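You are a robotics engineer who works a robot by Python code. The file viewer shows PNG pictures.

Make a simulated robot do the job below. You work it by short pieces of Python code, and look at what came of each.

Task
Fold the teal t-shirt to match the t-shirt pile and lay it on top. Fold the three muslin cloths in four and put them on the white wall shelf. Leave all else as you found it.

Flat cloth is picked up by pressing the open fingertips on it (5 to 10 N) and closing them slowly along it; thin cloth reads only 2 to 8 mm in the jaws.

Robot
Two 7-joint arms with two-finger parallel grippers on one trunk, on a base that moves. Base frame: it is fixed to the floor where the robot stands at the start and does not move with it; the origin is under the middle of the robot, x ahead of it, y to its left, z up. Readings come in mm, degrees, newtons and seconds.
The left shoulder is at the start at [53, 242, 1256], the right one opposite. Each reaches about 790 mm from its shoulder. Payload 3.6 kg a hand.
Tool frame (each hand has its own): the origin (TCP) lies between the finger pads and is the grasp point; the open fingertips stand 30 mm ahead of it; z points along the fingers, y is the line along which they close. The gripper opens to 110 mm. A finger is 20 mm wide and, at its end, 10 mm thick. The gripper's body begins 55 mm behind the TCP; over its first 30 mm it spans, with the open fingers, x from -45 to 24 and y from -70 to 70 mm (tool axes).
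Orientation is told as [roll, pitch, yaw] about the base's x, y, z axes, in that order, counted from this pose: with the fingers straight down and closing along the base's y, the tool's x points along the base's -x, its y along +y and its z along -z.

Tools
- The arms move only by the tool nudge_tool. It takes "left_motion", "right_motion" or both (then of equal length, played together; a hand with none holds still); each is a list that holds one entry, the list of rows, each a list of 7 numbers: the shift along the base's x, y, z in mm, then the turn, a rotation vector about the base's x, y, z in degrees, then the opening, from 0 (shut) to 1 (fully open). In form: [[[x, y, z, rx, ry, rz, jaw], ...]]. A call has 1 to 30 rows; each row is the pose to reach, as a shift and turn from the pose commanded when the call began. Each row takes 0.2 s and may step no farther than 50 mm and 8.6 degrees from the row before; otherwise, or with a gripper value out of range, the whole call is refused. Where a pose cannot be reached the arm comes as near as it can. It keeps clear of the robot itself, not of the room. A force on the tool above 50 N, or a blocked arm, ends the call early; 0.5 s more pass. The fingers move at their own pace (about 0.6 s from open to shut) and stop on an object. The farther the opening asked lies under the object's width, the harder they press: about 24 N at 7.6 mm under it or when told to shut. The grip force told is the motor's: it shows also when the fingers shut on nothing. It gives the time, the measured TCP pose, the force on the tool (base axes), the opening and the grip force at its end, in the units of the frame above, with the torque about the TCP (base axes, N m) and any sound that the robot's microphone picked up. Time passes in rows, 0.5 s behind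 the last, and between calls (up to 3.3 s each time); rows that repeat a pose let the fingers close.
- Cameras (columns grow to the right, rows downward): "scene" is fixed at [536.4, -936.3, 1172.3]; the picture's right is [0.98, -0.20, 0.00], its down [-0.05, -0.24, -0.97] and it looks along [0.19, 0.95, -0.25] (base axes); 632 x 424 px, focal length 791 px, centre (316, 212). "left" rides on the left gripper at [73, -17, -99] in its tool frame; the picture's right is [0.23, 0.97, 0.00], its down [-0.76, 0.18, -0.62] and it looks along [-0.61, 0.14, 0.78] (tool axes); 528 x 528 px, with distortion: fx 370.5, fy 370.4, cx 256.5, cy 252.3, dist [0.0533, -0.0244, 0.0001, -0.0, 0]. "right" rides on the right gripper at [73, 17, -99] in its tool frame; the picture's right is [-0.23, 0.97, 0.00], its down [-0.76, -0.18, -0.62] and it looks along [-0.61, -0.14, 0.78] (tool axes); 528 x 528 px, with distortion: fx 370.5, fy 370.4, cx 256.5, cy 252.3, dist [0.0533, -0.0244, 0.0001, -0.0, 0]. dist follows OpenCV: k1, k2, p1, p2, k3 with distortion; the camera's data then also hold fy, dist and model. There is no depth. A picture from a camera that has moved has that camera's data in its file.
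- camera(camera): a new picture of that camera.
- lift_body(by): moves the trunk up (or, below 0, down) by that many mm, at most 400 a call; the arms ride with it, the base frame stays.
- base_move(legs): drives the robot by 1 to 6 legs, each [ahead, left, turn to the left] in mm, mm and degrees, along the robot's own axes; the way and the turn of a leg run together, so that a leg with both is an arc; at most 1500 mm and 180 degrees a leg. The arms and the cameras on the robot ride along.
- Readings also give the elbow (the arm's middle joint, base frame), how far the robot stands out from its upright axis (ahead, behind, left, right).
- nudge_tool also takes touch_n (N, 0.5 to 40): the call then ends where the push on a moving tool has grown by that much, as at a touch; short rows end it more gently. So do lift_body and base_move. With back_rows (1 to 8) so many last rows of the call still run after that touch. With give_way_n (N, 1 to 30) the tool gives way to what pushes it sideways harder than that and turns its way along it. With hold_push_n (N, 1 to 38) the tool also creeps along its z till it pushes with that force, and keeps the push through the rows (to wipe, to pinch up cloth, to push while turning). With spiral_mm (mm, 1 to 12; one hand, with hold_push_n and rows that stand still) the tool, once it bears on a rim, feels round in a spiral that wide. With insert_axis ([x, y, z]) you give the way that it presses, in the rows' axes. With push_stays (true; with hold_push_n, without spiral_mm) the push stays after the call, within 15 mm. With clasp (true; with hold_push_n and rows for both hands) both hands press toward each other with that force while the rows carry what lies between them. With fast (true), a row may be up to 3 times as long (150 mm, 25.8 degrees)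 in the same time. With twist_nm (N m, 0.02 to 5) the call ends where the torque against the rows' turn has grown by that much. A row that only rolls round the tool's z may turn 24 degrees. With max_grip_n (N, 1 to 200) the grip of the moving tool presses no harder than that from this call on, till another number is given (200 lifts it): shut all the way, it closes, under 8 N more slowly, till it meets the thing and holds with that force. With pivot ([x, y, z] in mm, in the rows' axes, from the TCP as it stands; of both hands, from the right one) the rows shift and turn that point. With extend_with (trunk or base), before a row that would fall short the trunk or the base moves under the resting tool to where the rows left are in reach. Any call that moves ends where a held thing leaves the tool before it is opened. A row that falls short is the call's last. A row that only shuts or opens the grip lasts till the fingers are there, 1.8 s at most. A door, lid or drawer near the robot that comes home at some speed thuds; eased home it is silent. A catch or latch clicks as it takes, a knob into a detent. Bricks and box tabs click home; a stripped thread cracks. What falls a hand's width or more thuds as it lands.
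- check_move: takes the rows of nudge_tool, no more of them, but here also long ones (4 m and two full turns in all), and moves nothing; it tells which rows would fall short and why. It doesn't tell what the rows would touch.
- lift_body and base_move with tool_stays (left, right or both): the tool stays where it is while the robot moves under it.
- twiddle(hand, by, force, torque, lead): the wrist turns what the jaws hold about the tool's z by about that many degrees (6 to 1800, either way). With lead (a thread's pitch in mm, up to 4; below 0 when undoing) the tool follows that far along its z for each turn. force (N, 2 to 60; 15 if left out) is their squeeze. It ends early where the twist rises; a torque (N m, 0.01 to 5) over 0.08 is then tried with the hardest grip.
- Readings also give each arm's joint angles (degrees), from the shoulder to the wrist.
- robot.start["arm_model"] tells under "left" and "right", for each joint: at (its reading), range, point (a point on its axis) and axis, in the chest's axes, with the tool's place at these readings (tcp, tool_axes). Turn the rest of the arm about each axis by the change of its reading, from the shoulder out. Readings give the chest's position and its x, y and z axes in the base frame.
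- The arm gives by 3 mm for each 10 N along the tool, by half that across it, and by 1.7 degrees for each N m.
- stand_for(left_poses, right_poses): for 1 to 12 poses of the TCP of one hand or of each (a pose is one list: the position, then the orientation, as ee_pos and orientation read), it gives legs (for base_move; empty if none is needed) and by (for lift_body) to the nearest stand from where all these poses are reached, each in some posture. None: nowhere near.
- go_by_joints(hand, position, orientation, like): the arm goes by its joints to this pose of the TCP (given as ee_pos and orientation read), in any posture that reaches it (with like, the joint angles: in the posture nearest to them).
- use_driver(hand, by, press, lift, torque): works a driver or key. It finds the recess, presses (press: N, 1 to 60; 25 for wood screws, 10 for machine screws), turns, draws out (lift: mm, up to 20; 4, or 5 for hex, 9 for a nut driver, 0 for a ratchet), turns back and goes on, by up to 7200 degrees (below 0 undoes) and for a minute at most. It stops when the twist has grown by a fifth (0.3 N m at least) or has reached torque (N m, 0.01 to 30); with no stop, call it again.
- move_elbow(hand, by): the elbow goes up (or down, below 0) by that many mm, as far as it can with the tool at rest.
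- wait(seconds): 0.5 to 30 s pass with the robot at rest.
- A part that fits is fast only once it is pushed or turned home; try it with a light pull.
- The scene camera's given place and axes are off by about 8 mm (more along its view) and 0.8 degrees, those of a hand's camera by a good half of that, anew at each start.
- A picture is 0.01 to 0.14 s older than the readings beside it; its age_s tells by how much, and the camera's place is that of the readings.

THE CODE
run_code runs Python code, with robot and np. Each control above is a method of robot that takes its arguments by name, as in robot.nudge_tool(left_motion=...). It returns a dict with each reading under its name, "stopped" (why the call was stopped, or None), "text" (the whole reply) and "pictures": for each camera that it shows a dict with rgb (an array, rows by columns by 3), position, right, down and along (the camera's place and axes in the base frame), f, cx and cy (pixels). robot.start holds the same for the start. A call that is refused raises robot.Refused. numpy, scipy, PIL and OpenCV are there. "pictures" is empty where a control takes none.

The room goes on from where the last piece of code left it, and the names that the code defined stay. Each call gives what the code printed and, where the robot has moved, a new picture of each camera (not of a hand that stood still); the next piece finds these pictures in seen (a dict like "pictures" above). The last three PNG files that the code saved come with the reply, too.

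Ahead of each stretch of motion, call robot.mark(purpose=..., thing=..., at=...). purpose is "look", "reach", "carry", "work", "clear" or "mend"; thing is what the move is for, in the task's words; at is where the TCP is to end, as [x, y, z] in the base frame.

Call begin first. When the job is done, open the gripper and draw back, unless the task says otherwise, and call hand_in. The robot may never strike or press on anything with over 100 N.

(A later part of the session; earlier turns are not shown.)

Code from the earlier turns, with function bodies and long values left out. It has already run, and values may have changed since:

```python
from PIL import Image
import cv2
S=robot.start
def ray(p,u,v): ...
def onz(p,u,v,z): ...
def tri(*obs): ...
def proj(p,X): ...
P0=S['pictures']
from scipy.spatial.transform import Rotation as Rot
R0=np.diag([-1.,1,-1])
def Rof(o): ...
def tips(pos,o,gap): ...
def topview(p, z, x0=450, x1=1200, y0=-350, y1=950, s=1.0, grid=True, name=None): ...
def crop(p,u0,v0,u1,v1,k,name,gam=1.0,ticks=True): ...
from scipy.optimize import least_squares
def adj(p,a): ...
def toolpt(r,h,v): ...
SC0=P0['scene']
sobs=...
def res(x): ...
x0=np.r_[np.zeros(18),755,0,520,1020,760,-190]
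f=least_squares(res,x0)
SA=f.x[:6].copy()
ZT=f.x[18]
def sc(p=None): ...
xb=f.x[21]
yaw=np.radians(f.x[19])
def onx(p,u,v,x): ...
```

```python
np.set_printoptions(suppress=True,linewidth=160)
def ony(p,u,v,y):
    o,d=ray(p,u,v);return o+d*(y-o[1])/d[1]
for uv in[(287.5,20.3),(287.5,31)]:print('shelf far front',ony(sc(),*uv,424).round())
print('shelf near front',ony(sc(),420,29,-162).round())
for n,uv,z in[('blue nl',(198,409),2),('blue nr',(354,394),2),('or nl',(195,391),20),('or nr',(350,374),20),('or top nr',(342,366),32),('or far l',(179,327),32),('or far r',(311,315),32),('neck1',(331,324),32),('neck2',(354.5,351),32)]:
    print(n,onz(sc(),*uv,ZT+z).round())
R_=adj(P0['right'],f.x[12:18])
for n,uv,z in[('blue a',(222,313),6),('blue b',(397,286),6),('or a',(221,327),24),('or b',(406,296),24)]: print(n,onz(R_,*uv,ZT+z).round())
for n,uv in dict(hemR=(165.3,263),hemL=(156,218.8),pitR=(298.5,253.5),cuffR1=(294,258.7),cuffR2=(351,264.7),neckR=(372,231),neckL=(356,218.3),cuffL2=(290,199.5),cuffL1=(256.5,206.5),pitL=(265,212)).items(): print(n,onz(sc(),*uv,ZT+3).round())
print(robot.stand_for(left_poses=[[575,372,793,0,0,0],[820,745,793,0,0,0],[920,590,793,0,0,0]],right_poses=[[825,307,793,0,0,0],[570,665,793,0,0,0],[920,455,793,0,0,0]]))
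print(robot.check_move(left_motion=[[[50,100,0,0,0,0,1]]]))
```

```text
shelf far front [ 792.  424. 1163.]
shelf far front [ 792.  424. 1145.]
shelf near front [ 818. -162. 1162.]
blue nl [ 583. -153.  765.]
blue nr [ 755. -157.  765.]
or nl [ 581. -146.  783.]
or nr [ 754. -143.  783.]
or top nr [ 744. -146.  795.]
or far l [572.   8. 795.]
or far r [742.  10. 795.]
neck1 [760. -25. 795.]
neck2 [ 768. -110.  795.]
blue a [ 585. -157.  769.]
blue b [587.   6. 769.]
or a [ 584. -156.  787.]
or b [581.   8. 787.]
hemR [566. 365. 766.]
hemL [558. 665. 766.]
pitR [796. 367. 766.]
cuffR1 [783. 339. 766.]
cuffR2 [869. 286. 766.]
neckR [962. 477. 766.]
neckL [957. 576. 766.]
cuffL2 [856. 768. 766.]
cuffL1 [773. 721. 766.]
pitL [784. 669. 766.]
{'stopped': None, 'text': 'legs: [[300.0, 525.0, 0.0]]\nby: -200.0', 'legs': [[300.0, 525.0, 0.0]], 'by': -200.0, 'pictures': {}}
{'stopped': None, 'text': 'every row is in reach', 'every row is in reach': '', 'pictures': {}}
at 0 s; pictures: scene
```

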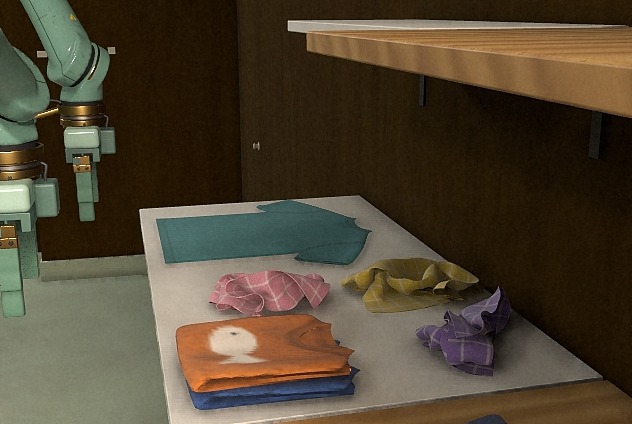

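```python
AM=S['arm_model']
def rotm(a,t):
    K=np.array([[0,-a[2],a[1]],[a[2],0,-a[0]],[-a[1],a[0],0]]);return np.eye(3)+np.sin(t)*K+(1-np.cos(t))*K@K
def fk(h,q):
    m=AM[h];R=np.eye(3);t=np.zeros(3);pts=[];axs=[]
    for i in range(7):
        a=np.array(m['axis'][i]);a/=np.linalg.norm(a);p=np.array(m['point'][i])
        pts.append(R@p+t);axs.append(R@a)
        Ri=rotm(a,np.radians(q[i]-m['at'][i]));t=t+R@(p-Ri@p);R=R@Ri
    return R@np.array(m['tcp'])+t,R@np.array(m['tool_axes']).T,np.array(pts),np.array(axs)
def chest(r): return np.array(r['chest position']),np.array(r['chest axes']).T
def fkw(h,q,ch):
    p,R,pts,axs=fk(h,q);c,C=ch
    return c+C@p,C@R,c+pts@C.T
for h in['left','right']:
    p,R,pts=fkw(h,S[h+'_joint angles'],chest(S));print(p.round(),(R-Rof(S[h+'_orientation'])).round(2).tolist());print(pts.round())
    p,R,pts,axs=fk(h,np.zeros(7));print('zero',p.round(),R.round(2).tolist());print(np.c_[pts.round(),axs.round(2)])
def ik(h,P,R,ch,q0,it=60,wq=0):
    c,C=ch;P=C.T@(np.array(P,float)-c);R=C.T@R;q=np.array(q0,float);rg=np.array(AM[h]['range'])
    for _ in range(it):
        p,Rc,pts,axs=fk(h,q)
        e=np.r_[P-p,200*Rot.from_matrix(R@Rc.T).as_rotvec()]
        if np.linalg.norm(e)<.3:break
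        J=np.r_[np.cross(axs,p-pts).T,200*axs.T]
        n=np.linalg.norm(e)
        if n>80:e*=80/n
        dq=np.degrees(J.T@np.linalg.solve(J@J.T+100*np.eye(6),e))
        bad=((q+dq<rg[:,0]+1)&(dq<0))|((q+dq>rg[:,1]-1)&(dq>0))
        if bad.any():
            J[:,bad]=0;dq=np.degrees(J.T@np.linalg.solve(J@J.T+100*np.eye(6),e))
        q=np.clip(q+dq,rg[:,0]+1,rg[:,1]-1)
    p,Rc,pts,axs=fk(h,q)
    return q,np.linalg.norm(np.r_[P-p,200*Rot.from_matrix(R@Rc.T).as_rotvec()])
rng=np.random.default_rng(0)
def allik(h,P,R,ch,n=40):
    rg=np.array(AM[h]['range']);out=[]
    for _ in range(n):
        q,e=ik(h,P,R,ch,rng.uniform(rg[:,0],rg[:,1]))
        if e<1:out.append(q)
    return out
for q in sorted(allik('left',S['left_ee_pos'],Rof([0,0,0]),chest(S),60),key=lambda q:q[0])[::2]:print(q.round(),fkw('left',q,chest(S))[2][3].round())
```

```text
[456. 283. 914.] [[-0.0, -0.0, -0.0], [-0.0, 0.0, -0.0], [0.0, -0.0, -0.0]]
[[  53.  174. 1256.]
 [  53.  242. 1256.]
 [ 126.  293. 1284.]
 [ 312.  402. 1327.]
 [ 375.  374. 1259.]
 [ 454.  284. 1104.]
 [ 455.  284. 1049.]]
zero [  20.  242. -790.] [[-1.0, 0.0, 0.0], [0.0, 1.0, 0.0], [-0.0, 0.0, -1.0]]
[[  19.    174.      0.      0.     -1.     -0.  ]
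 [  19.    242.      0.      1.      0.      0.  ]
 [  19.    242.    -93.     -0.     -0.      1.  ]
 [  49.    242.   -312.     -0.     -1.     -0.  ]
 [  19.    242.   -404.     -0.     -0.      1.  ]
 [  20.    242.   -600.     -0.     -0.87    0.5 ]
 [  20.    242.   -655.     -0.     -0.      1.  ]]
[405. -79. 915.] [[-0.0, 0.0, 0.0], [0.0, 0.0, -0.0], [-0.0, -0.0, -0.0]]
[[  53. -174. 1256.]
 [  53. -242. 1256.]
 [ 140. -275. 1256.]
 [ 353. -329. 1241.]
 [ 389. -251. 1195.]
 [ 405.  -79. 1105.]
 [ 405.  -79. 1050.]]
zero [  20. -242. -790.] [[-1.0, -0.0, 0.0], [-0.0, 1.0, -0.0], [-0.0, -0.0, -1.0]]
[[  19.   -174.      0.      0.     -1.     -0.  ]
 [  19.   -242.      0.     -1.      0.     -0.  ]
 [  19.   -242.    -93.      0.      0.     -1.  ]
 [  49.   -242.   -312.     -0.     -1.      0.  ]
 [  20.   -242.   -404.      0.     -0.     -1.  ]
 [  20.   -242.   -600.      0.     -0.87   -0.5 ]
 [  20.   -242.   -655.      0.     -0.     -1.  ]]
[ -65.  146.   28.   99.  -88.   46. -143.] [ 311.  407. 1322.]
[-65. 146.  28.  99. 117. -45.  60.] [ 311.  405. 1323.]
[-65. 146.  28.  99. 117. -45.  60.] [ 312.  405. 1323.]
[-65. 146.  28.  99. 117. -45.  60.] [ 311.  405. 1324.]
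[  28.   20.  -11.   99.   97. -161.   87.] [194. 342. 995.]
[ 30.  26. -18.  99. 152. 150. 140.] [ 197.  372. 1010.]
[ 31. -14.  21.  99.  83. 163.  81.] [211. 177. 993.]
[ 31. -14.  22.  99.  83. 162.  81.] [211. 176. 994.]
[  33.  -18.   26.   99.   37. -155.   36.] [ 216.  158. 1002.]
[ 35. -21.  29.  99.  84. 151.  84.] [ 220.  145. 1010.]
[  50.   48.  -55.   99.   98. -113.   79.] [ 224.  457. 1106.]
[  65.   52.  -77.   99. -140.   98. -164.] [ 241.  471. 1154.]
[  92.   51. -114.   99.  104.  -76.   72.] [ 270.  466. 1232.]
[ 109.   41. -141.   99.  -99.   56. -144.] [ 298.  433. 1295.]
[ 112.   39. -145.   99.  -95.   52. -143.] [ 303.  424. 1305.]
at 0 s; pictures: none, as the robot has not moved
```

```python
from scipy.spatial.transform import Slerp
from scipy.interpolate import PchipInterpolator
LAST=dict(S);LOG=[]
def upd(r,show=True):
    global LAST
    LAST={**LAST,**{k:v for k,v in r.items() if k!='pictures'}};LOG.append(r)
    if show:
        print('t',r.get('time_s'),'stopped:',r.get('stopped'),'| base',r.get('robot x, y, heading'),'chest',r.get('chest position'))
        for h in('left','right'):
            if h+'_ee_pos' in r: print(' ',h,r[h+'_ee_pos'],r[h+'_orientation'],'F',r[h+'_force'],'gap',r[h+'_finger_gap'],r[h+'_finger_force'],'elb',r.get(h+'_elbow'),'q',np.round(r.get(h+'_joint angles',[0])).tolist())
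        known=('time_s','left_','right_','trunk travel','robot x','stands out','chest ')
        ex=[l for l in r['text'].split('\n') if not l.startswith(known)]
        if ex:print('  >>',ex)
    return r
def asR(o): 
    o=np.array(o,float);return o if o.shape==(3,3) else Rof(o)
def eul(R): return Rot.from_matrix(R@R0.T).as_euler('xyz',degrees=True)
GAP={'left':110.,'right':110.}
def cur(h): return np.array(LAST[h+'_ee_pos']),Rof(LAST[h+'_orientation']),GAP[h]
def plan(W,step=40,rstep=7.5,ease=True,n=None):
    # W: hand -> list of (pos, orientation, gap mm); None keeps the one before. Smooth path through all.
    K={}
    for h,ws in W.items():
        k=[cur(h)]
        for p,o,g in ws:
            k.append((k[-1][0] if p is None else np.array(p,float),k[-1][1] if o is None else asR(o),k[-1][2] if g is None else g))
        K[h]=k
    m=len(next(iter(K.values())))
    d=[max(.3,max(max(np.linalg.norm(k[i+1][0]-k[i][0])/step,np.degrees(Rot.from_matrix(k[i+1][1]@k[i][1].T).magnitude())/rstep) for k in K.values())) for i in range(m-1)]
    s=np.r_[0,np.cumsum(d)];N=n or int(np.ceil(s[-1]+(1.5 if ease else 0)))
    while True:
        t=np.arange(1,N+1)/N
        if ease and N>3:
            w=np.ones(N);w[0]=w[-1]=.4;w[1]=w[-2]=.85;t=np.cumsum(w)/w.sum()
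        t=np.clip(t*s[-1],0,s[-1]);out={};ok=True
        for h,k in K.items():
            P=PchipInterpolator(s,np.array([a[0] for a in k]))(t);G=np.interp(t,s,[a[2] for a in k])
            R=Slerp(s,Rot.from_matrix([a[1] for a in k]))(t).as_matrix()
            out[h]=list(zip(P,R,G))
            pp=[k[0]]+out[h]
            for a,b in zip(pp,pp[1:]):
                if np.linalg.norm(a[0]-b[0])>49.5 or np.degrees(Rot.from_matrix(b[1]@a[1].T).magnitude())>8.45: ok=False
        if ok:return out
        N+=1
def torows(path,base):
    return [[*map(float,p-base[0]),*map(float,Rot.from_matrix(R@base[1].T).as_rotvec(degrees=True)),float(np.clip(g/110,0,1))] for p,R,g in path]
def check(pl):
    n=len(next(iter(pl.values())));idx=np.unique(np.linspace(0,n-1,min(n,30)).round().astype(int))
    r=robot.check_move(**{h+'_motion':[torows([p[i] for i in idx],cur(h))] for h,p in pl.items()});print(n,'rows:',r['text']);return r['text'].startswith('every row is in reach')
def run(pl,show=True,**kw):
    n=len(next(iter(pl.values())));k=-(-n//30);cuts=np.linspace(0,n,k+1).round().astype(int)
    base={h:cur(h) for h in pl}
    for a,b in zip(cuts,cuts[1:]):
        r=robot.nudge_tool(**{h+'_motion':[torows(p[a:b],base[h])] for h,p in pl.items()},**kw)
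        upd(r,show and (b==n or bool(r['stopped'])))
        for h,p in pl.items(): GAP[h]=p[b-1][2];base[h]=p[b-1]
        if r['stopped']:break
    return r
tl=[380,120,1100];tr=[380,-120,1100];o=[0,-5,0]
for h,t in(('left',tl),('right',tr)):
    print(h)
    for q in sorted(allik(h,t,Rof(o),chest(S),50),key=lambda q:q[0]):print(q.round(),fkw(h,q,chest(S))[2][3].round())
check(plan({'left':[(tl,o,None)],'right':[(tr,o,None)]}))
```

```text
left
[ -65.  145.   75.  124. -111.   93. -122.] [ 310.  400. 1341.]
[ -65.  145.   75.  124. -111.   93. -122.] [ 310.  400. 1341.]
[-65. 145.  75. 124. 125. -93. 114.] [ 310.  400. 1341.]
[-65. 145.  75. 124. 125. -93. 114.] [ 310.  400. 1341.]
[ -65.  145.   75.  124. -111.   93. -122.] [ 309.  400. 1341.]
[ -63.  145.   72.  124. -109.   91. -121.] [ 308.  397. 1351.]
[-62. 145.  72. 124. 124. -90. 112.] [ 307.  397. 1352.]
[-60. 146.  69. 124. 124. -87. 111.] [ 305.  394. 1363.]
[  71.   29.  -57.  124.  151. -163.  157.] [ 319.  373. 1156.]
[  72.   29.  -57.  124.  150. -162.  156.] [ 319.  374. 1157.]
[  77.   32.  -63.  124.  140. -147.  145.] [ 321.  385. 1180.]
[  77.   32.  -63.  124.  140. -147.  144.] [ 321.  385. 1181.]
[  86.   35.  -74.  124. -142.  129. -140.] [ 322.  399. 1223.]
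[  87.   35.  -75.  124.  131. -128.  132.] [ 322.  399. 1226.]
[ 110.   36.  -99.  124.  125. -100.  117.] [ 313.  404. 1319.]
[ 127.   31. -118.  124.  125.  -79.  106.] [ 297.  382. 1392.]
[ 143.   21. -136.  124.  -80.   57. -118.] [ 271.  333. 1462.]
[ 147.   16. -142.  124.  -72.   50. -121.] [ 260.  310. 1481.]
right
[ -65.  145.   75.  124. -111.   93. -122.] [ 310. -400. 1341.]
[ -65.  145.   75.  124. -111.   93. -122.] [ 310. -400. 1341.]
[ -65.  145.   75.  124. -111.   93. -122.] [ 310. -400. 1341.]
[-65. 145.  75. 124. 125. -93. 114.] [ 310. -400. 1341.]
[ -64.  145.   74.  124. -111.   93. -122.] [ 309. -399. 1344.]
[  74.   31.  -60.  124.  144. -154.  150.] [ 320. -379. 1168.]
[  77.   32.  -63.  124. -158.  146. -154.] [ 321. -386. 1182.]
[  78.   32.  -64.  124.  138. -145.  143.] [ 321. -387. 1186.]
[  79.   33.  -65.  124.  137. -142.  141.] [ 321. -389. 1191.]
[  80.   33.  -67.  124. -151.  140. -148.] [ 322. -391. 1196.]
[  84.   35.  -71.  124. -145.  133. -143.] [ 322. -396. 1214.]
[  90.   36.  -78.  124. -136.  124. -137.] [ 321. -402. 1239.]
[  96.   37.  -84.  124. -130.  116. -132.] [ 320. -405. 1262.]
[ 100.   37.  -89.  124. -125.  111. -129.] [ 318. -406. 1281.]
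[ 101.   37.  -90.  124.  126. -110.  122.] [ 318. -406. 1283.]
[ 107.   37.  -97.  124.  125. -102.  118.] [ 315. -405. 1310.]
[ 120.   34. -110.  124. -107.   88. -120.] [ 306. -395. 1360.]
[ 134.   28. -126.  124.  -93.   70. -118.] [ 288. -367. 1421.]
[ 140.   23. -133.  124.  -85.   62. -118.] [ 277. -346. 1448.]
[ 145.   18. -140.  124.  133.  -53.   88.] [ 264. -319. 1474.]
8 rows: every row is in reach
at 0 s; pictures: scene
```

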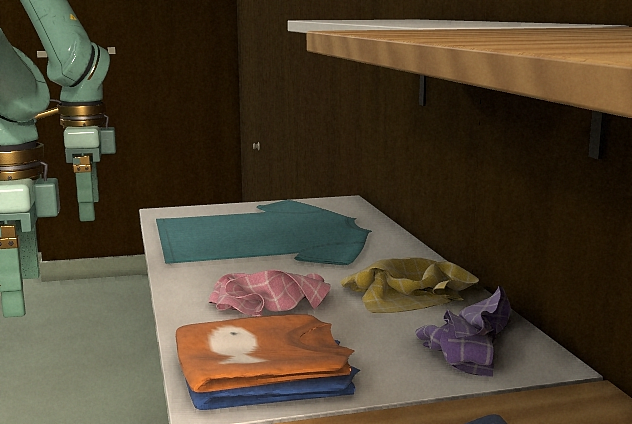

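```python
ch=(chest(S)[0]+[300,520,-200],chest(S)[1])
def show_ik(h,t,o,ch,n=60):
    sols=[q for q in allik(h,t,Rof(o),ch,n) if q[1]<90]
    print(h,t,o,len(sols))
    for sg in(1,-1):
        ss=[(fkw(h,q,ch)[2][3],q) for q in sols if np.sign(q[5])==-sg]
        ss.sort(key=lambda a:a[0][2])
        for e,q in ([ss[0],ss[len(ss)//2],ss[-1]] if ss else []):print('   ',sg,q.round(),e.round())
show_ik('right',[578,665,793],[0,0,0],ch)
show_ik('right',[825,307,793],[0,0,0],ch)
show_ik('right',[825,553,850],[0,0,0],ch)
show_ik('right',[600,380,793],[0,0,0],ch)
show_ik('left',[815,745,793],[0,0,0],ch)
show_ik('left',[585,372,793],[0,0,0],ch)
```

```text
right [578, 665, 793] [0, 0, 0] 18
    1 [  52.  -18.  -72.   94.  119. -163.  166.] [570. 400. 867.]
    1 [  95.  -16. -103.   94.  116.  -92.  137.] [ 645.  391. 1048.]
    1 [ 113.  -22. -116.   94.  126.  -68.  125.] [ 623.  419. 1129.]
    -1 [  70.  -14.  -85.   94. -160.  128. -122.] [621. 383. 933.]
    -1 [  75.  -14.  -89.   94. -150.  120. -115.] [631. 382. 956.]
    -1 [  77.  -14.  -90.   94. -147.  117. -113.] [634. 382. 965.]
right [825, 307, 793] [0, 0, 0] 12
    1 [  60.   29.  -48.   86.  109. -138.   93.] [596. 146. 910.]
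    1 [ 102.   35. -114.   86.  121.  -84.   73.] [ 623.  121. 1075.]
    1 [ 108.   32. -125.   86.  126.  -75.   68.] [ 627.  134. 1103.]
    -1 [  77.   37.  -76.   86. -141.  112. -169.] [609. 114. 981.]
    -1 [ 106.   33. -121.   86. -100.   78. -154.] [ 626.  129. 1095.]
    -1 [ 119.   22. -145.   86.  -73.   59. -155.] [ 632.  175. 1154.]
right [825, 553, 850] [0, 0, 0] 24
    1 [  65.  -17.  -33.   61.   97. -163.  116.] [619. 382. 929.]
    1 [  66.  -15.  -35.   61.   98. -161.  115.] [622. 378. 931.]
    1 [ 116.  -10. -134.   61.  157.  -76.   73.] [ 642.  356. 1147.]
    -1 [ 65. -16. -33.  61. 130. 163. 149.] [620. 382. 929.]
    -1 [ 106.   -3. -112.   61.  -96.   90. -147.] [ 659.  323. 1101.]
    -1 [ 117.  -11. -135.   61.  -63.   75. -150.] [ 641.  357. 1149.]
right [600, 380, 793] [0, 0, 0] 14
    1 [  54.   38.  -64.  137.  122. -143.  143.] [559. 108. 893.]
    1 [ 109.   35. -122.  137.  102.  -77.  122.] [ 618.  119. 1108.]
    1 [ 131.   16. -145.  137.   98.  -43.  115.] [ 613.  207. 1215.]
    -1 [  60.   40.  -71.  137. -161.  134. -140.] [569. 100. 916.]
    -1 [  80.   42.  -91.  137. -142.  110. -121.] [595.  91. 990.]
    -1 [ 130.   18. -144.  136. -105.   45.  -88.] [ 615.  200. 1209.]
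left [815, 745, 793] [0, 0, 0] 17
    1 [  51.   23.  -31.   89.  115. -163.  105.] [579. 868. 868.]
    1 [  74.   39.  -72.   89.  112. -115.   85.] [598. 937. 972.]
    1 [ 101.   38. -112.   89.  120.  -85.   74.] [ 614.  934. 1072.]
    -1 [ 51.  24. -33.  89. 155. 159. 143.] [580. 873. 872.]
    -1 [  76.   40.  -76.   89. -141.  112. -169.] [600. 939. 980.]
    -1 [ 105.   37. -119.   89. -104.   80. -154.] [ 617.  927. 1089.]
left [585, 372, 793] [0, 0, 0] 23
    1 [  52.  -18.  -71.   92.  118. -163.  164.] [569. 637. 867.]
    1 [  69.  -15.  -83.   92.  111. -130.  149.] [618. 654. 929.]
    1 [ 111.  -21. -115.   92.  125.  -71.  125.] [ 627.  624. 1120.]
    -1 [  55.  -18.  -72.   92.  160.  157. -155.] [577. 640. 875.]
    -1 [  79.  -14.  -91.   92. -144.  115. -112.] [636. 657. 973.]
    -1 [ 112.  -22. -116.   92.  -92.   69.  -94.] [ 624.  621. 1125.]
at 0 s; pictures: none, as the robot has not moved
```

```python
like=[92,36,-80,124,128,-119,128]
robot.mark(purpose='reach',thing='teal t-shirt',at=[550,640,1100])
r=upd(robot.go_by_joints(hand='left',position=tl,orientation=o,like=like))
robot.mark(purpose='reach',thing='teal t-shirt',at=[550,400,1100])
r=upd(robot.go_by_joints(hand='right',position=tr,orientation=o,like=like))
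print(r['stands out'])
```

```text
t 5.0 stopped: None | base [0.1, -2.3, -0.0] chest [33.6, 0.1, 1257.1]
  left [380.6, 119.8, 1099.8] [0.3, -4.9, -0.2] F [0.3, 0.3, 0.2] gap 110.0 0.1 elb [321.0, 404.1, 1262.0] q [96.0, 36.0, -84.0, 124.0, 128.0, -117.0, 126.0]
  right [405.4, -78.4, 914.1] [-0.2, -0.1, -0.5] F [-0.2, -0.3, 0.0] gap 110.0 0.0 elb [354.0, -327.9, 1241.0] q [95.0, 21.0, -118.0, 104.0, -118.0, 74.0, -115.0]
t 10.0 stopped: None | base [0.1, -2.3, -0.0] chest [34.0, -0.0, 1256.1]
  left [380.3, 120.2, 1100.0] [0.1, -4.9, 0.0] F [0.1, 0.0, -0.1] gap 110.0 0.0 elb [321.0, 404.9, 1261.9] q [96.0, 37.0, -84.0, 124.0, 128.0, -117.0, 126.0]
  right [380.3, -120.0, 1099.9] [0.1, -4.9, 0.1] F [-0.1, -0.1, 0.1] gap 110.0 0.1 elb [320.2, -404.8, 1262.0] q [96.0, 37.0, -84.0, 124.0, 128.0, -116.0, 126.0]
[420.0, 270.0, 470.0, 470.0]
at 10 s; pictures: scene, right, left
```

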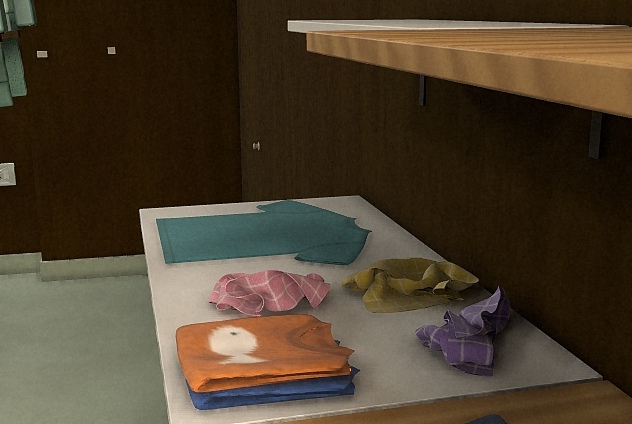

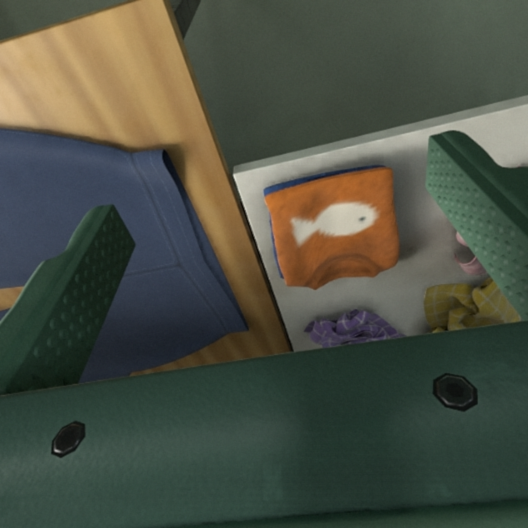

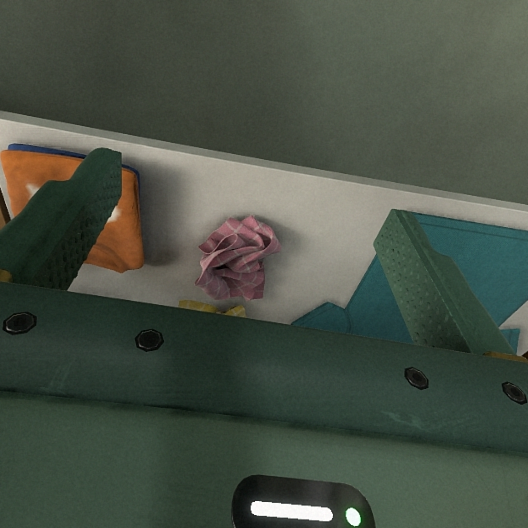

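```python
PICS={'A':dict(seen)}
a=topview(seen['right'],ZT+32,x0=330,x1=1060,y0=-450,y1=300,s=1.5,name='t1.png')
a=topview(seen['left'],ZT+10,x0=480,x1=900,y0=-200,y1=700,s=1.8,name='t2.png')
print('wood corner',onz(seen['right'],163,0,755).round(),onz(P0['right'],24,55,755).round(),'leg foot',onz(P0['right'],190,5,0).round())
robot.mark(purpose='reach',thing='teal t-shirt',at=[550,640,1100])
r=upd(robot.base_move(legs=[[170,520,0]]))
```

```text
wood corner [ 353. -200.  755.] [ 348. -213.  755.] leg foot [ 392. -233.    0.]
t 13.5 stopped: None | base [172.2, 530.2, 0.1] chest [204.4, 526.2, 1256.1]
  left [550.7, 648.0, 1099.6] [0.1, -4.8, 0.2] F [0.0, 0.5, 0.0] gap 110.0 0.0 elb [489.0, 932.1, 1261.9] q [96.0, 37.0, -84.0, 124.0, 128.0, -117.0, 126.0]
  right [551.7, 407.7, 1099.8] [0.0, -4.9, 0.4] F [-0.4, -0.1, 0.1] gap 110.0 0.0 elb [493.0, 121.9, 1262.1] q [96.0, 37.0, -84.0, 124.0, 128.0, -116.0, 126.0]
at 14 s; pictures: scene, right, left, t1.png, t2.png
```

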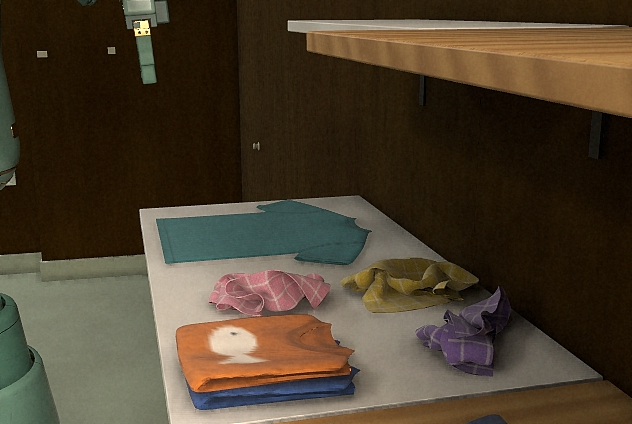

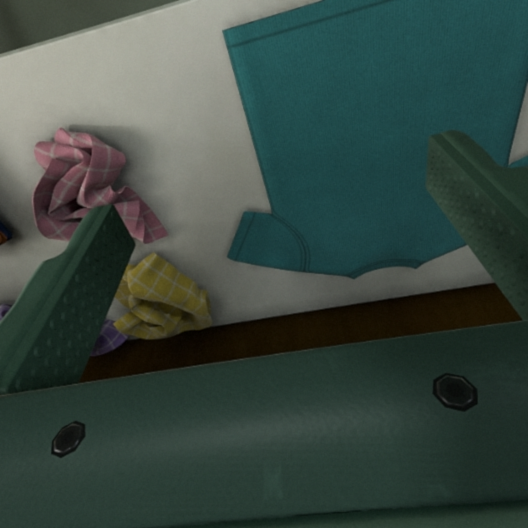

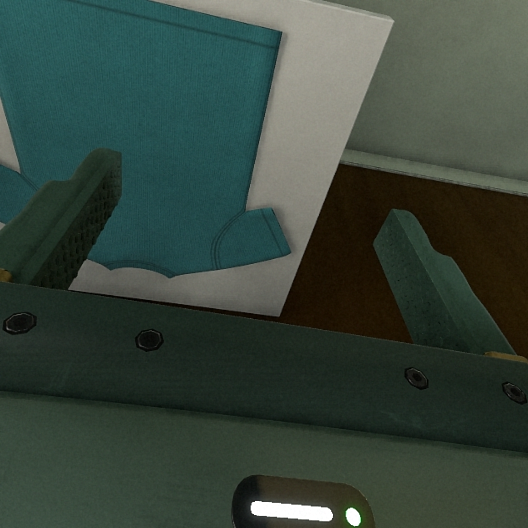

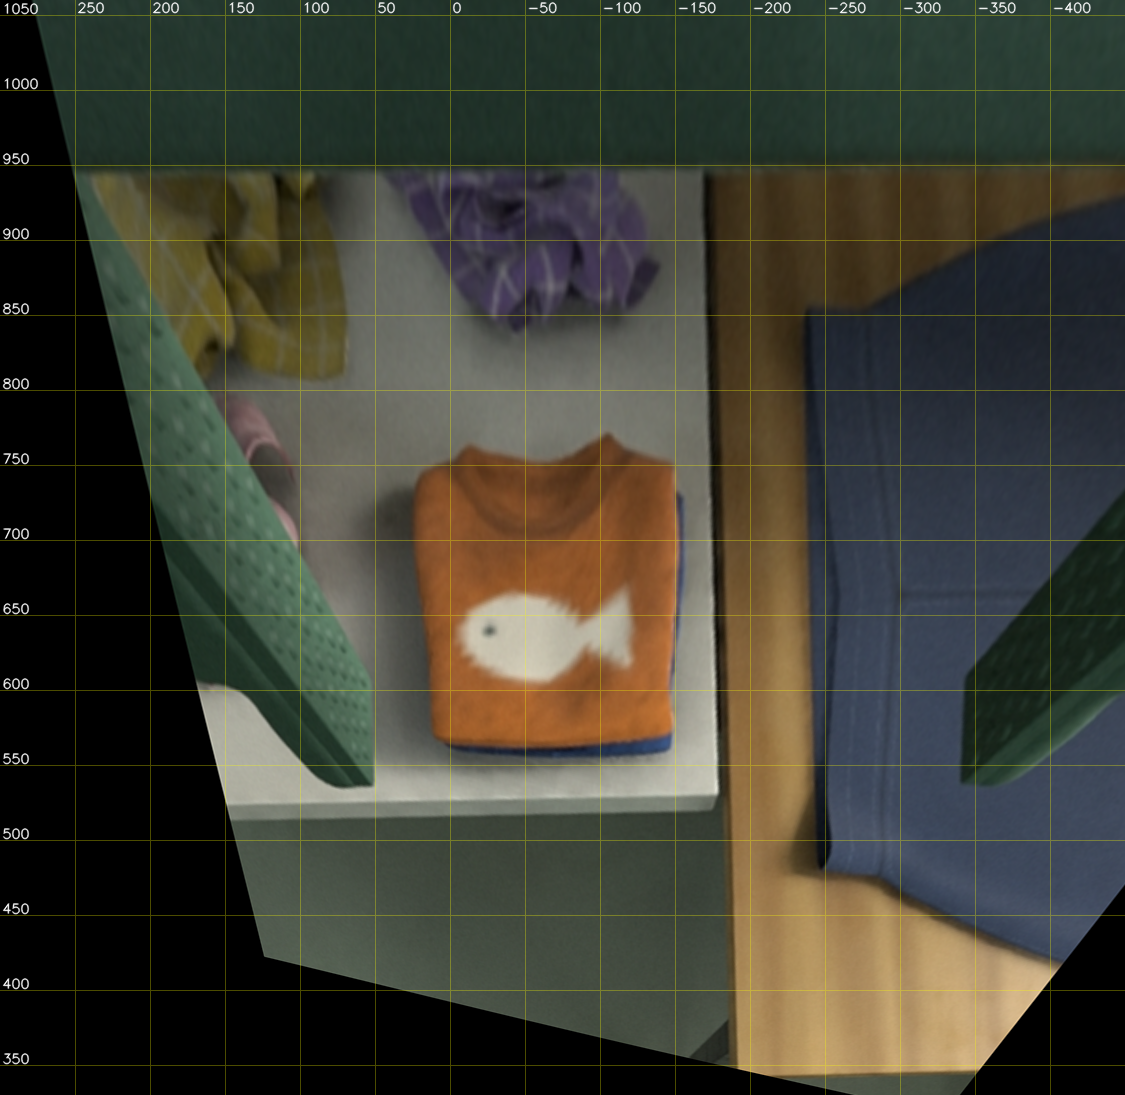

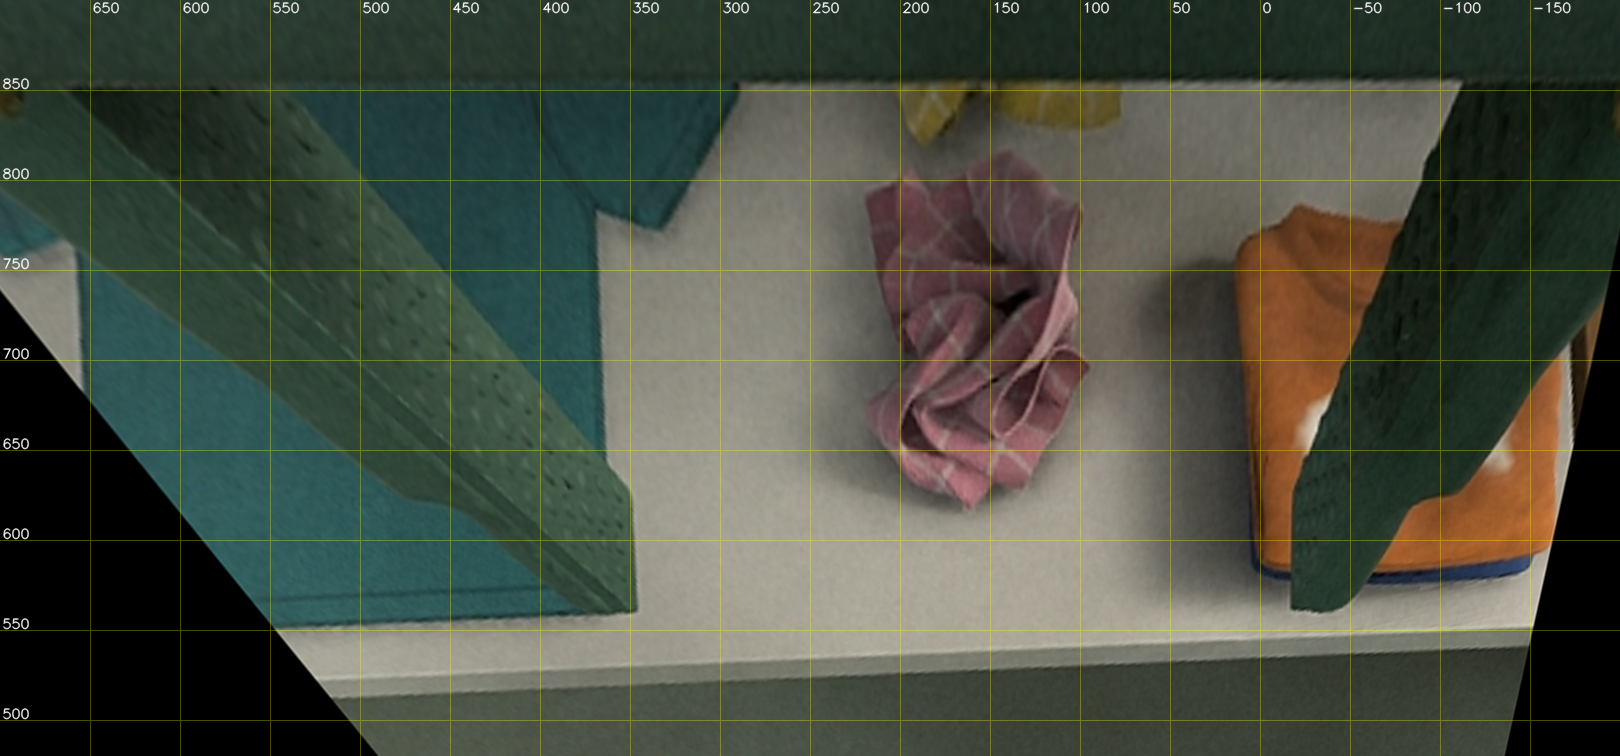

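```python
PICS['B']=dict(seen);RB=dict(LAST)
crop(seen['left'],0,0,420,330,4,'c1.png',.8)
crop(seen['right'],0,0,528,380,3.5,'c2.png',.7)
print(ony(sc(),58,424,430).round(),ony(sc(),15,300,430).round(),ony(sc(),20,165,430).round())
crop(seen['scene'],100,0,200,100,8,'c3.png',.8);
```

```text
[362. 430. 455.] [310. 430. 698.] [340. 430. 933.]
at 14 s; pictures: c1.png, c2.png, c3.png
```

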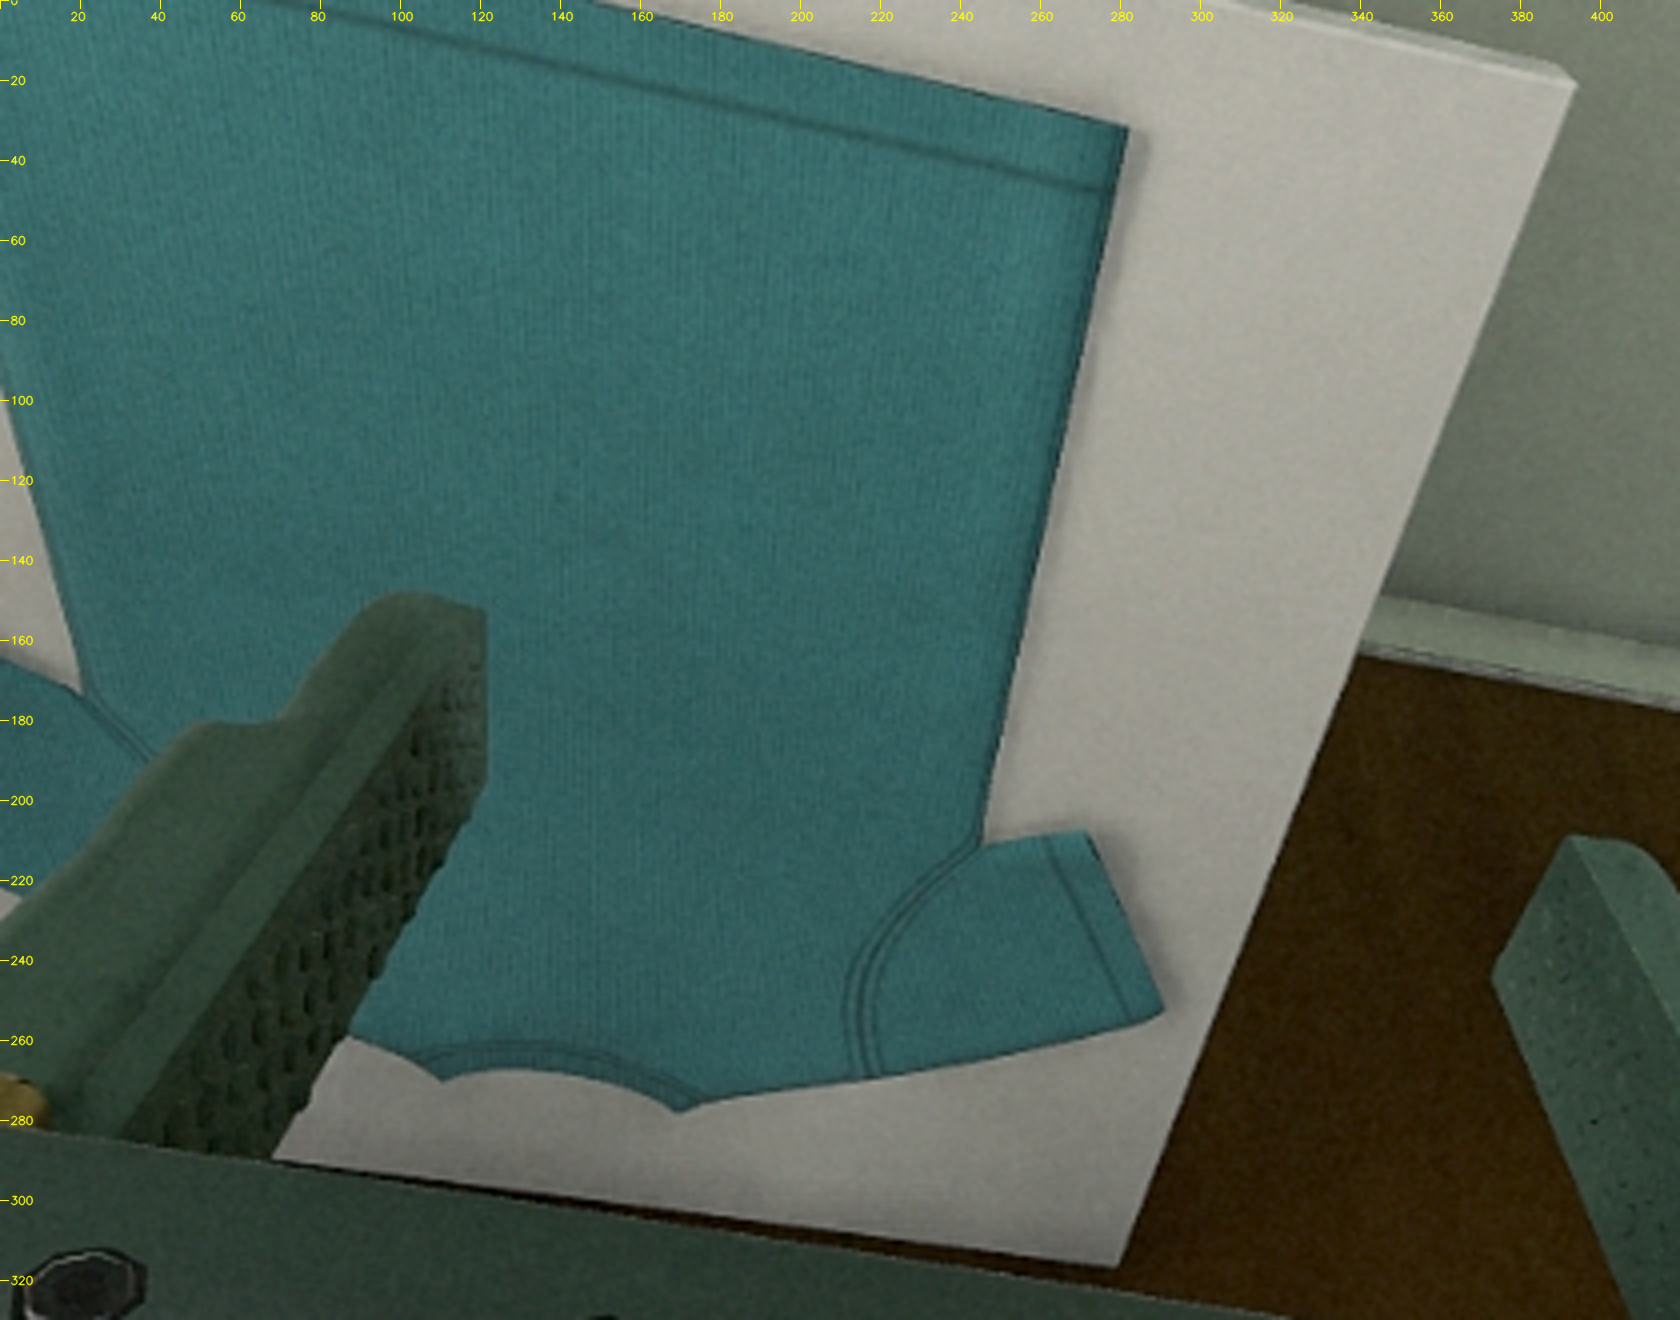

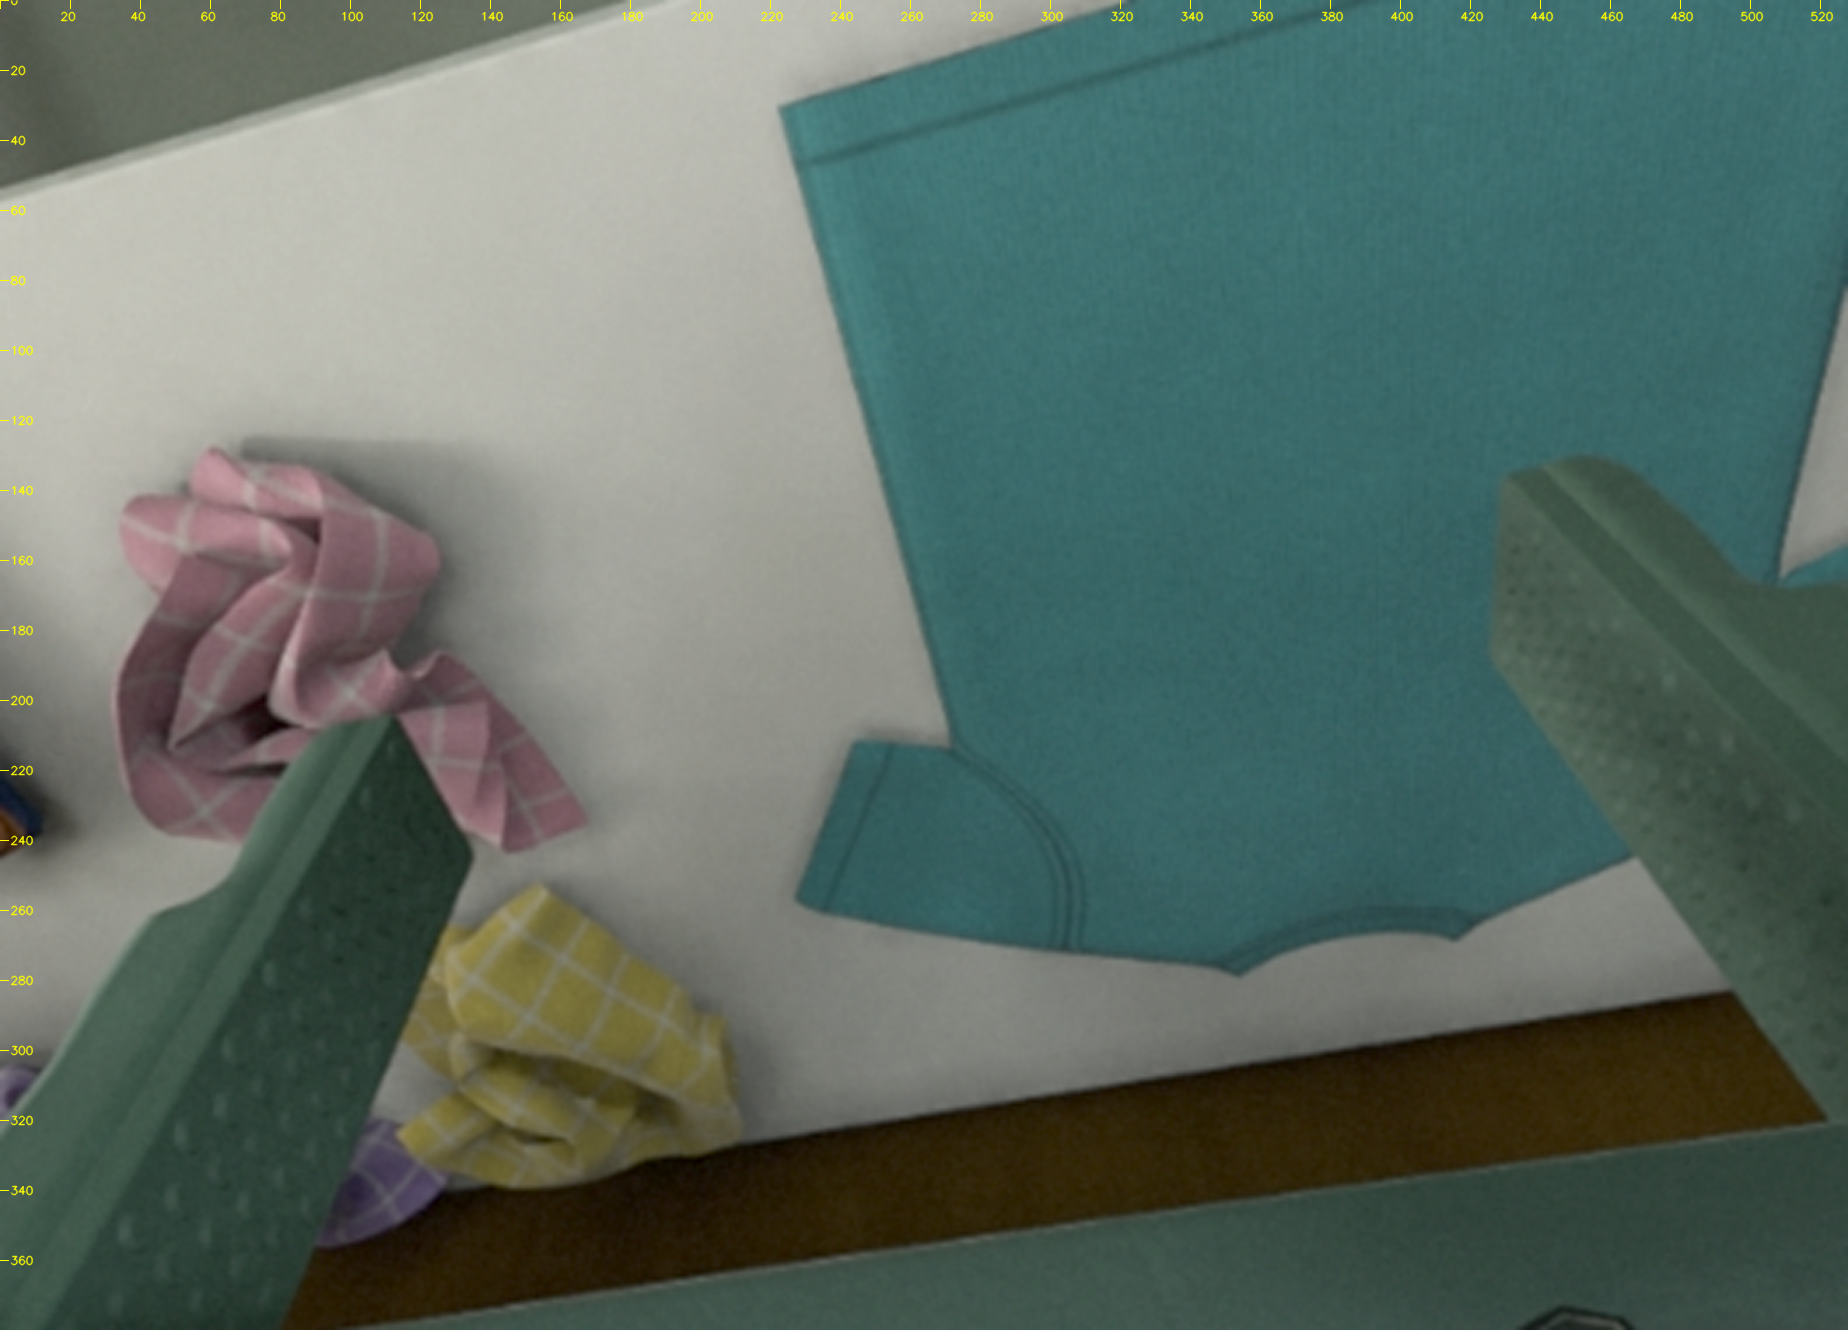

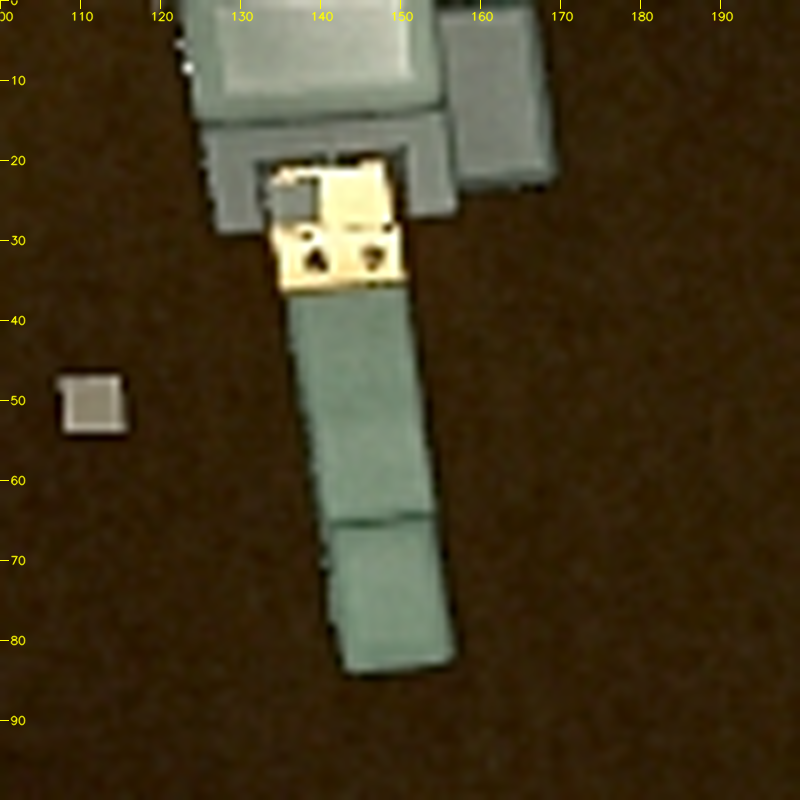

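```python
def adjh(p,a):
    B=np.array([p['right'],p['down'],p['along']],float).T
    return adj(p,np.r_[B@a[:3],B@a[3:6]])
V={'L0':('l',P0['left']),'R0':('r',P0['right']),'LA':('l',PICS['A']['left']),'RA':('r',PICS['A']['right']),'LB':('l',PICS['B']['left']),'RB':('r',PICS['B']['right']),'S':('s',SC0)}
OB={'hemL':(3,{'LB':(282.2,31.7),'S':(156,218.8)}),
'hemR':(3,{'RB':(222.5,30),'S':(165.3,263.3),'L0':(322,257)}),
'pitL':(3,{'LB':(245.5,211),'RB':(508.5,165),'S':(265,212.3)}),
'pitR':(3,{'LB':(20.7,173.5),'RB':(271.5,213),'LA':(345,309)}),
'cuffL1':(3,{'LB':(272,207.7),'S':(256.5,206.5)}),
'cuffL2':(3,{'LB':(291.2,252.7),'S':(290,199.5)}),
'cuffR1':(3,{'RB':(243.7,211.7),'S':(294,258.7),'LA':(328.5,302)}),
'cuffR2':(3,{'RB':(227,257.7),'S':(351,264.7)}),
'neckL':(3,{'LB':(169.7,278.2),'RB':(415.7,268.6),'S':(356,218.3)}),
'neckR':(3,{'LB':(110.7,270.5),'RB':(354,279),'S':(372,231)}),
'tFL':(0,{'LB':(394.5,21.5),'S':(139.2,209)}),
'tBL':(0,{'LB':(279.5,316.7),'S':(359.5,195.2)}),
'tFR':(0,{'R0':(178,292),'RA':(234,173.5)}),
'tBR':(0,{'S':(602.7,377)})}
names=list(OB)
sobs+=[(toolpt(RB,'right',[-10,-65,30]),(157,82.7)),(toolpt(RB,'right',[10,-65,30]),(143,84.3))]
fo={'l':[((10,-55,30),(121.7,152)),((-10,-55,30),(121.7,195)),((10,55,30),(393,209)),((-10,55,30),(373,244))],'r':[((10,-55,30),(112,204)),((-10,-55,30),(135,245)),((10,55,30),(429,137)),((-10,55,30),(426,188))]}
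hv=[k for k in V if k!='S']
def res(x):
    A={'s':x[:6],'l':x[6:12],'r':x[12:18]};z=x[18];D=dict(zip(hv,x[19:19+3*len(hv)].reshape(-1,3)));Pn=dict(zip(names,x[19+3*len(hv):].reshape(-1,2)))
    C={k:(adj(p,A[t]) if t=='s' else adj(adjh(p,A[t]),np.r_[D[k],0,0,0])) for k,(t,p) in V.items()}
    r=list(x[:3]/8)+list(x[3:6]/.8)+list(x[6:9]/3)+list(x[9:12]/.5)+list(x[12:15]/3)+list(x[15:18]/.5)+list(x[19:19+3*len(hv)]/2.)
    for X,uv in sobs: r+=list((proj(C['S'],X)[0]-uv)/2.)
    for t,h in(('l','left'),('r','right')):
        for X,uv in fo[t]: r+=list((proj(adjh(P0[h],A[t]),toolpt(S,h,X))[0]-uv)/3.)
    for n,(dz,ob) in OB.items():
        for k,uv in ob.items(): r+=list((proj(C[k],[*Pn[n],z+dz])[0]-uv)/.9)
    r+=list((Pn['tFL']+Pn['tBR']-Pn['tFR']-Pn['tBL'])/2);a=Pn['tFL']-Pn['tFR'];r.append(a@(Pn['tBL']-Pn['tFL'])/np.linalg.norm(a)/1.5)
    return np.array(r)
x0=np.r_[SA,np.zeros(12),763,np.zeros(3*len(hv)),np.concatenate([onz(V[next(iter(o[1]))][1],*next(iter(o[1].values())),763)[:2] for o in OB.values()])]
f2=least_squares(res,x0);x=f2.x
print(x[:18].reshape(3,6).round(2),x[18].round(1));print(x[19:19+3*len(hv)].reshape(-1,3).round(1));print(f2.fun.round(1))
KP=dict(zip(names,x[19+3*len(hv):].reshape(-1,2)));print({k:v.round().tolist() for k,v in KP.items()})
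SA=x[:6].copy();HA={'left':x[6:12].copy(),'right':x[12:18].copy()};ZT=x[18]
def cam(k,src=None):
    p=(src or seen)[k];return sc(p) if k=='scene' else adjh(p,HA[k])
a=topview(cam('left'),ZT+3,x0=500,x1=1060,y0=50,y1=800,s=1.2);b=topview(cam('right'),ZT+3,x0=500,x1=1060,y0=50,y1=800,s=1.2)
Image.fromarray(np.hstack([a,b])).save('t1.png')
topview(cam('right',PICS['A']),ZT+32,x0=520,x1=800,y0=-220,y1=80,s=3,name='t2.png');
```

```text
[[ 5.17  3.57  9.51  0.07  0.14 -0.83]
 [ 0.53 -1.41 -5.98 -0.08 -0.28  0.53]
 [-2.23 -1.93 12.09 -0.45 -0.29 -0.68]] 762.8
[[-1.7  1.7 -0.6]
 [-0.5  1.3 -1.1]
 [-0.   0.4  0.2]
 [ 0.7 -1.1  0.6]
 [-0.3 -1.1  1.4]
 [ 0.6 -1.1 -0.1]]
[ 0.6  0.4  1.2  0.1  0.2 -1.   0.2 -0.5 -2.  -0.2 -0.6  1.1 -0.7 -0.6  4.  -0.9 -0.6 -1.4 -0.8  0.9 -0.3 -0.2  0.7 -0.6 -0.   0.2  0.1  0.3 -0.6  0.3 -0.2
 -0.6  0.7  0.3 -0.5 -0.   0.1  0.1  0.6  0.3 -0.2  0.2 -0.5 -0.2  0.1 -0.   0.2 -0.4 -0.8 -0.2 -0.3 -0.3 -0.3 -0.1 -0.2  0.8  0.1 -0.7  0.1  0.1  0.7 -1.1
  0.7 -0.6 -0.5  0.2 -0.8  1.1 -0.   0.1 -0.1 -0.1 -0.4  0.5 -0.2 -0.6  0.4 -0.3 -0.1 -0.2 -0.1 -0.7  1.1 -1.  -0.3 -0.4  0.3  0.4  0.2  0.3  0.2 -0.   0.2
  1.4 -0.2  1.  -1.   0.8  0.3 -1.1  1.1  0.9 -0.1 -0.2 -0.   0.8 -0.6 -0.1  0.1 -0.2 -0.1 -0.1  0.2 -0.1  0.1  0.1 -0.2  0.3 -0.3 -0.3  0.2 -0.1  0.4 -0.5
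 -0.6  0.2 -0.6 -0.1  0.2 -0.3 -0.3  0.3  0.1 -0.  -0.2  0.1  0.5]
{'hemL': [557.0, 668.0], 'hemR': [566.0, 368.0], 'pitL': [787.0, 677.0], 'pitR': [796.0, 374.0], 'cuffL1': [772.0, 713.0], 'cuffL2': [853.0, 765.0], 'cuffR1': [783.0, 337.0], 'cuffR2': [869.0, 289.0], 'neckL': [958.0, 580.0], 'neckR': [962.0, 482.0], 'tFL': [525.0, 775.0], 'tBL': [1022.0, 791.0], 'tFR': [555.0, -191.0], 'tBR': [1052.0, -175.0]}
at 14 s; pictures: t1.png, t2.png
```

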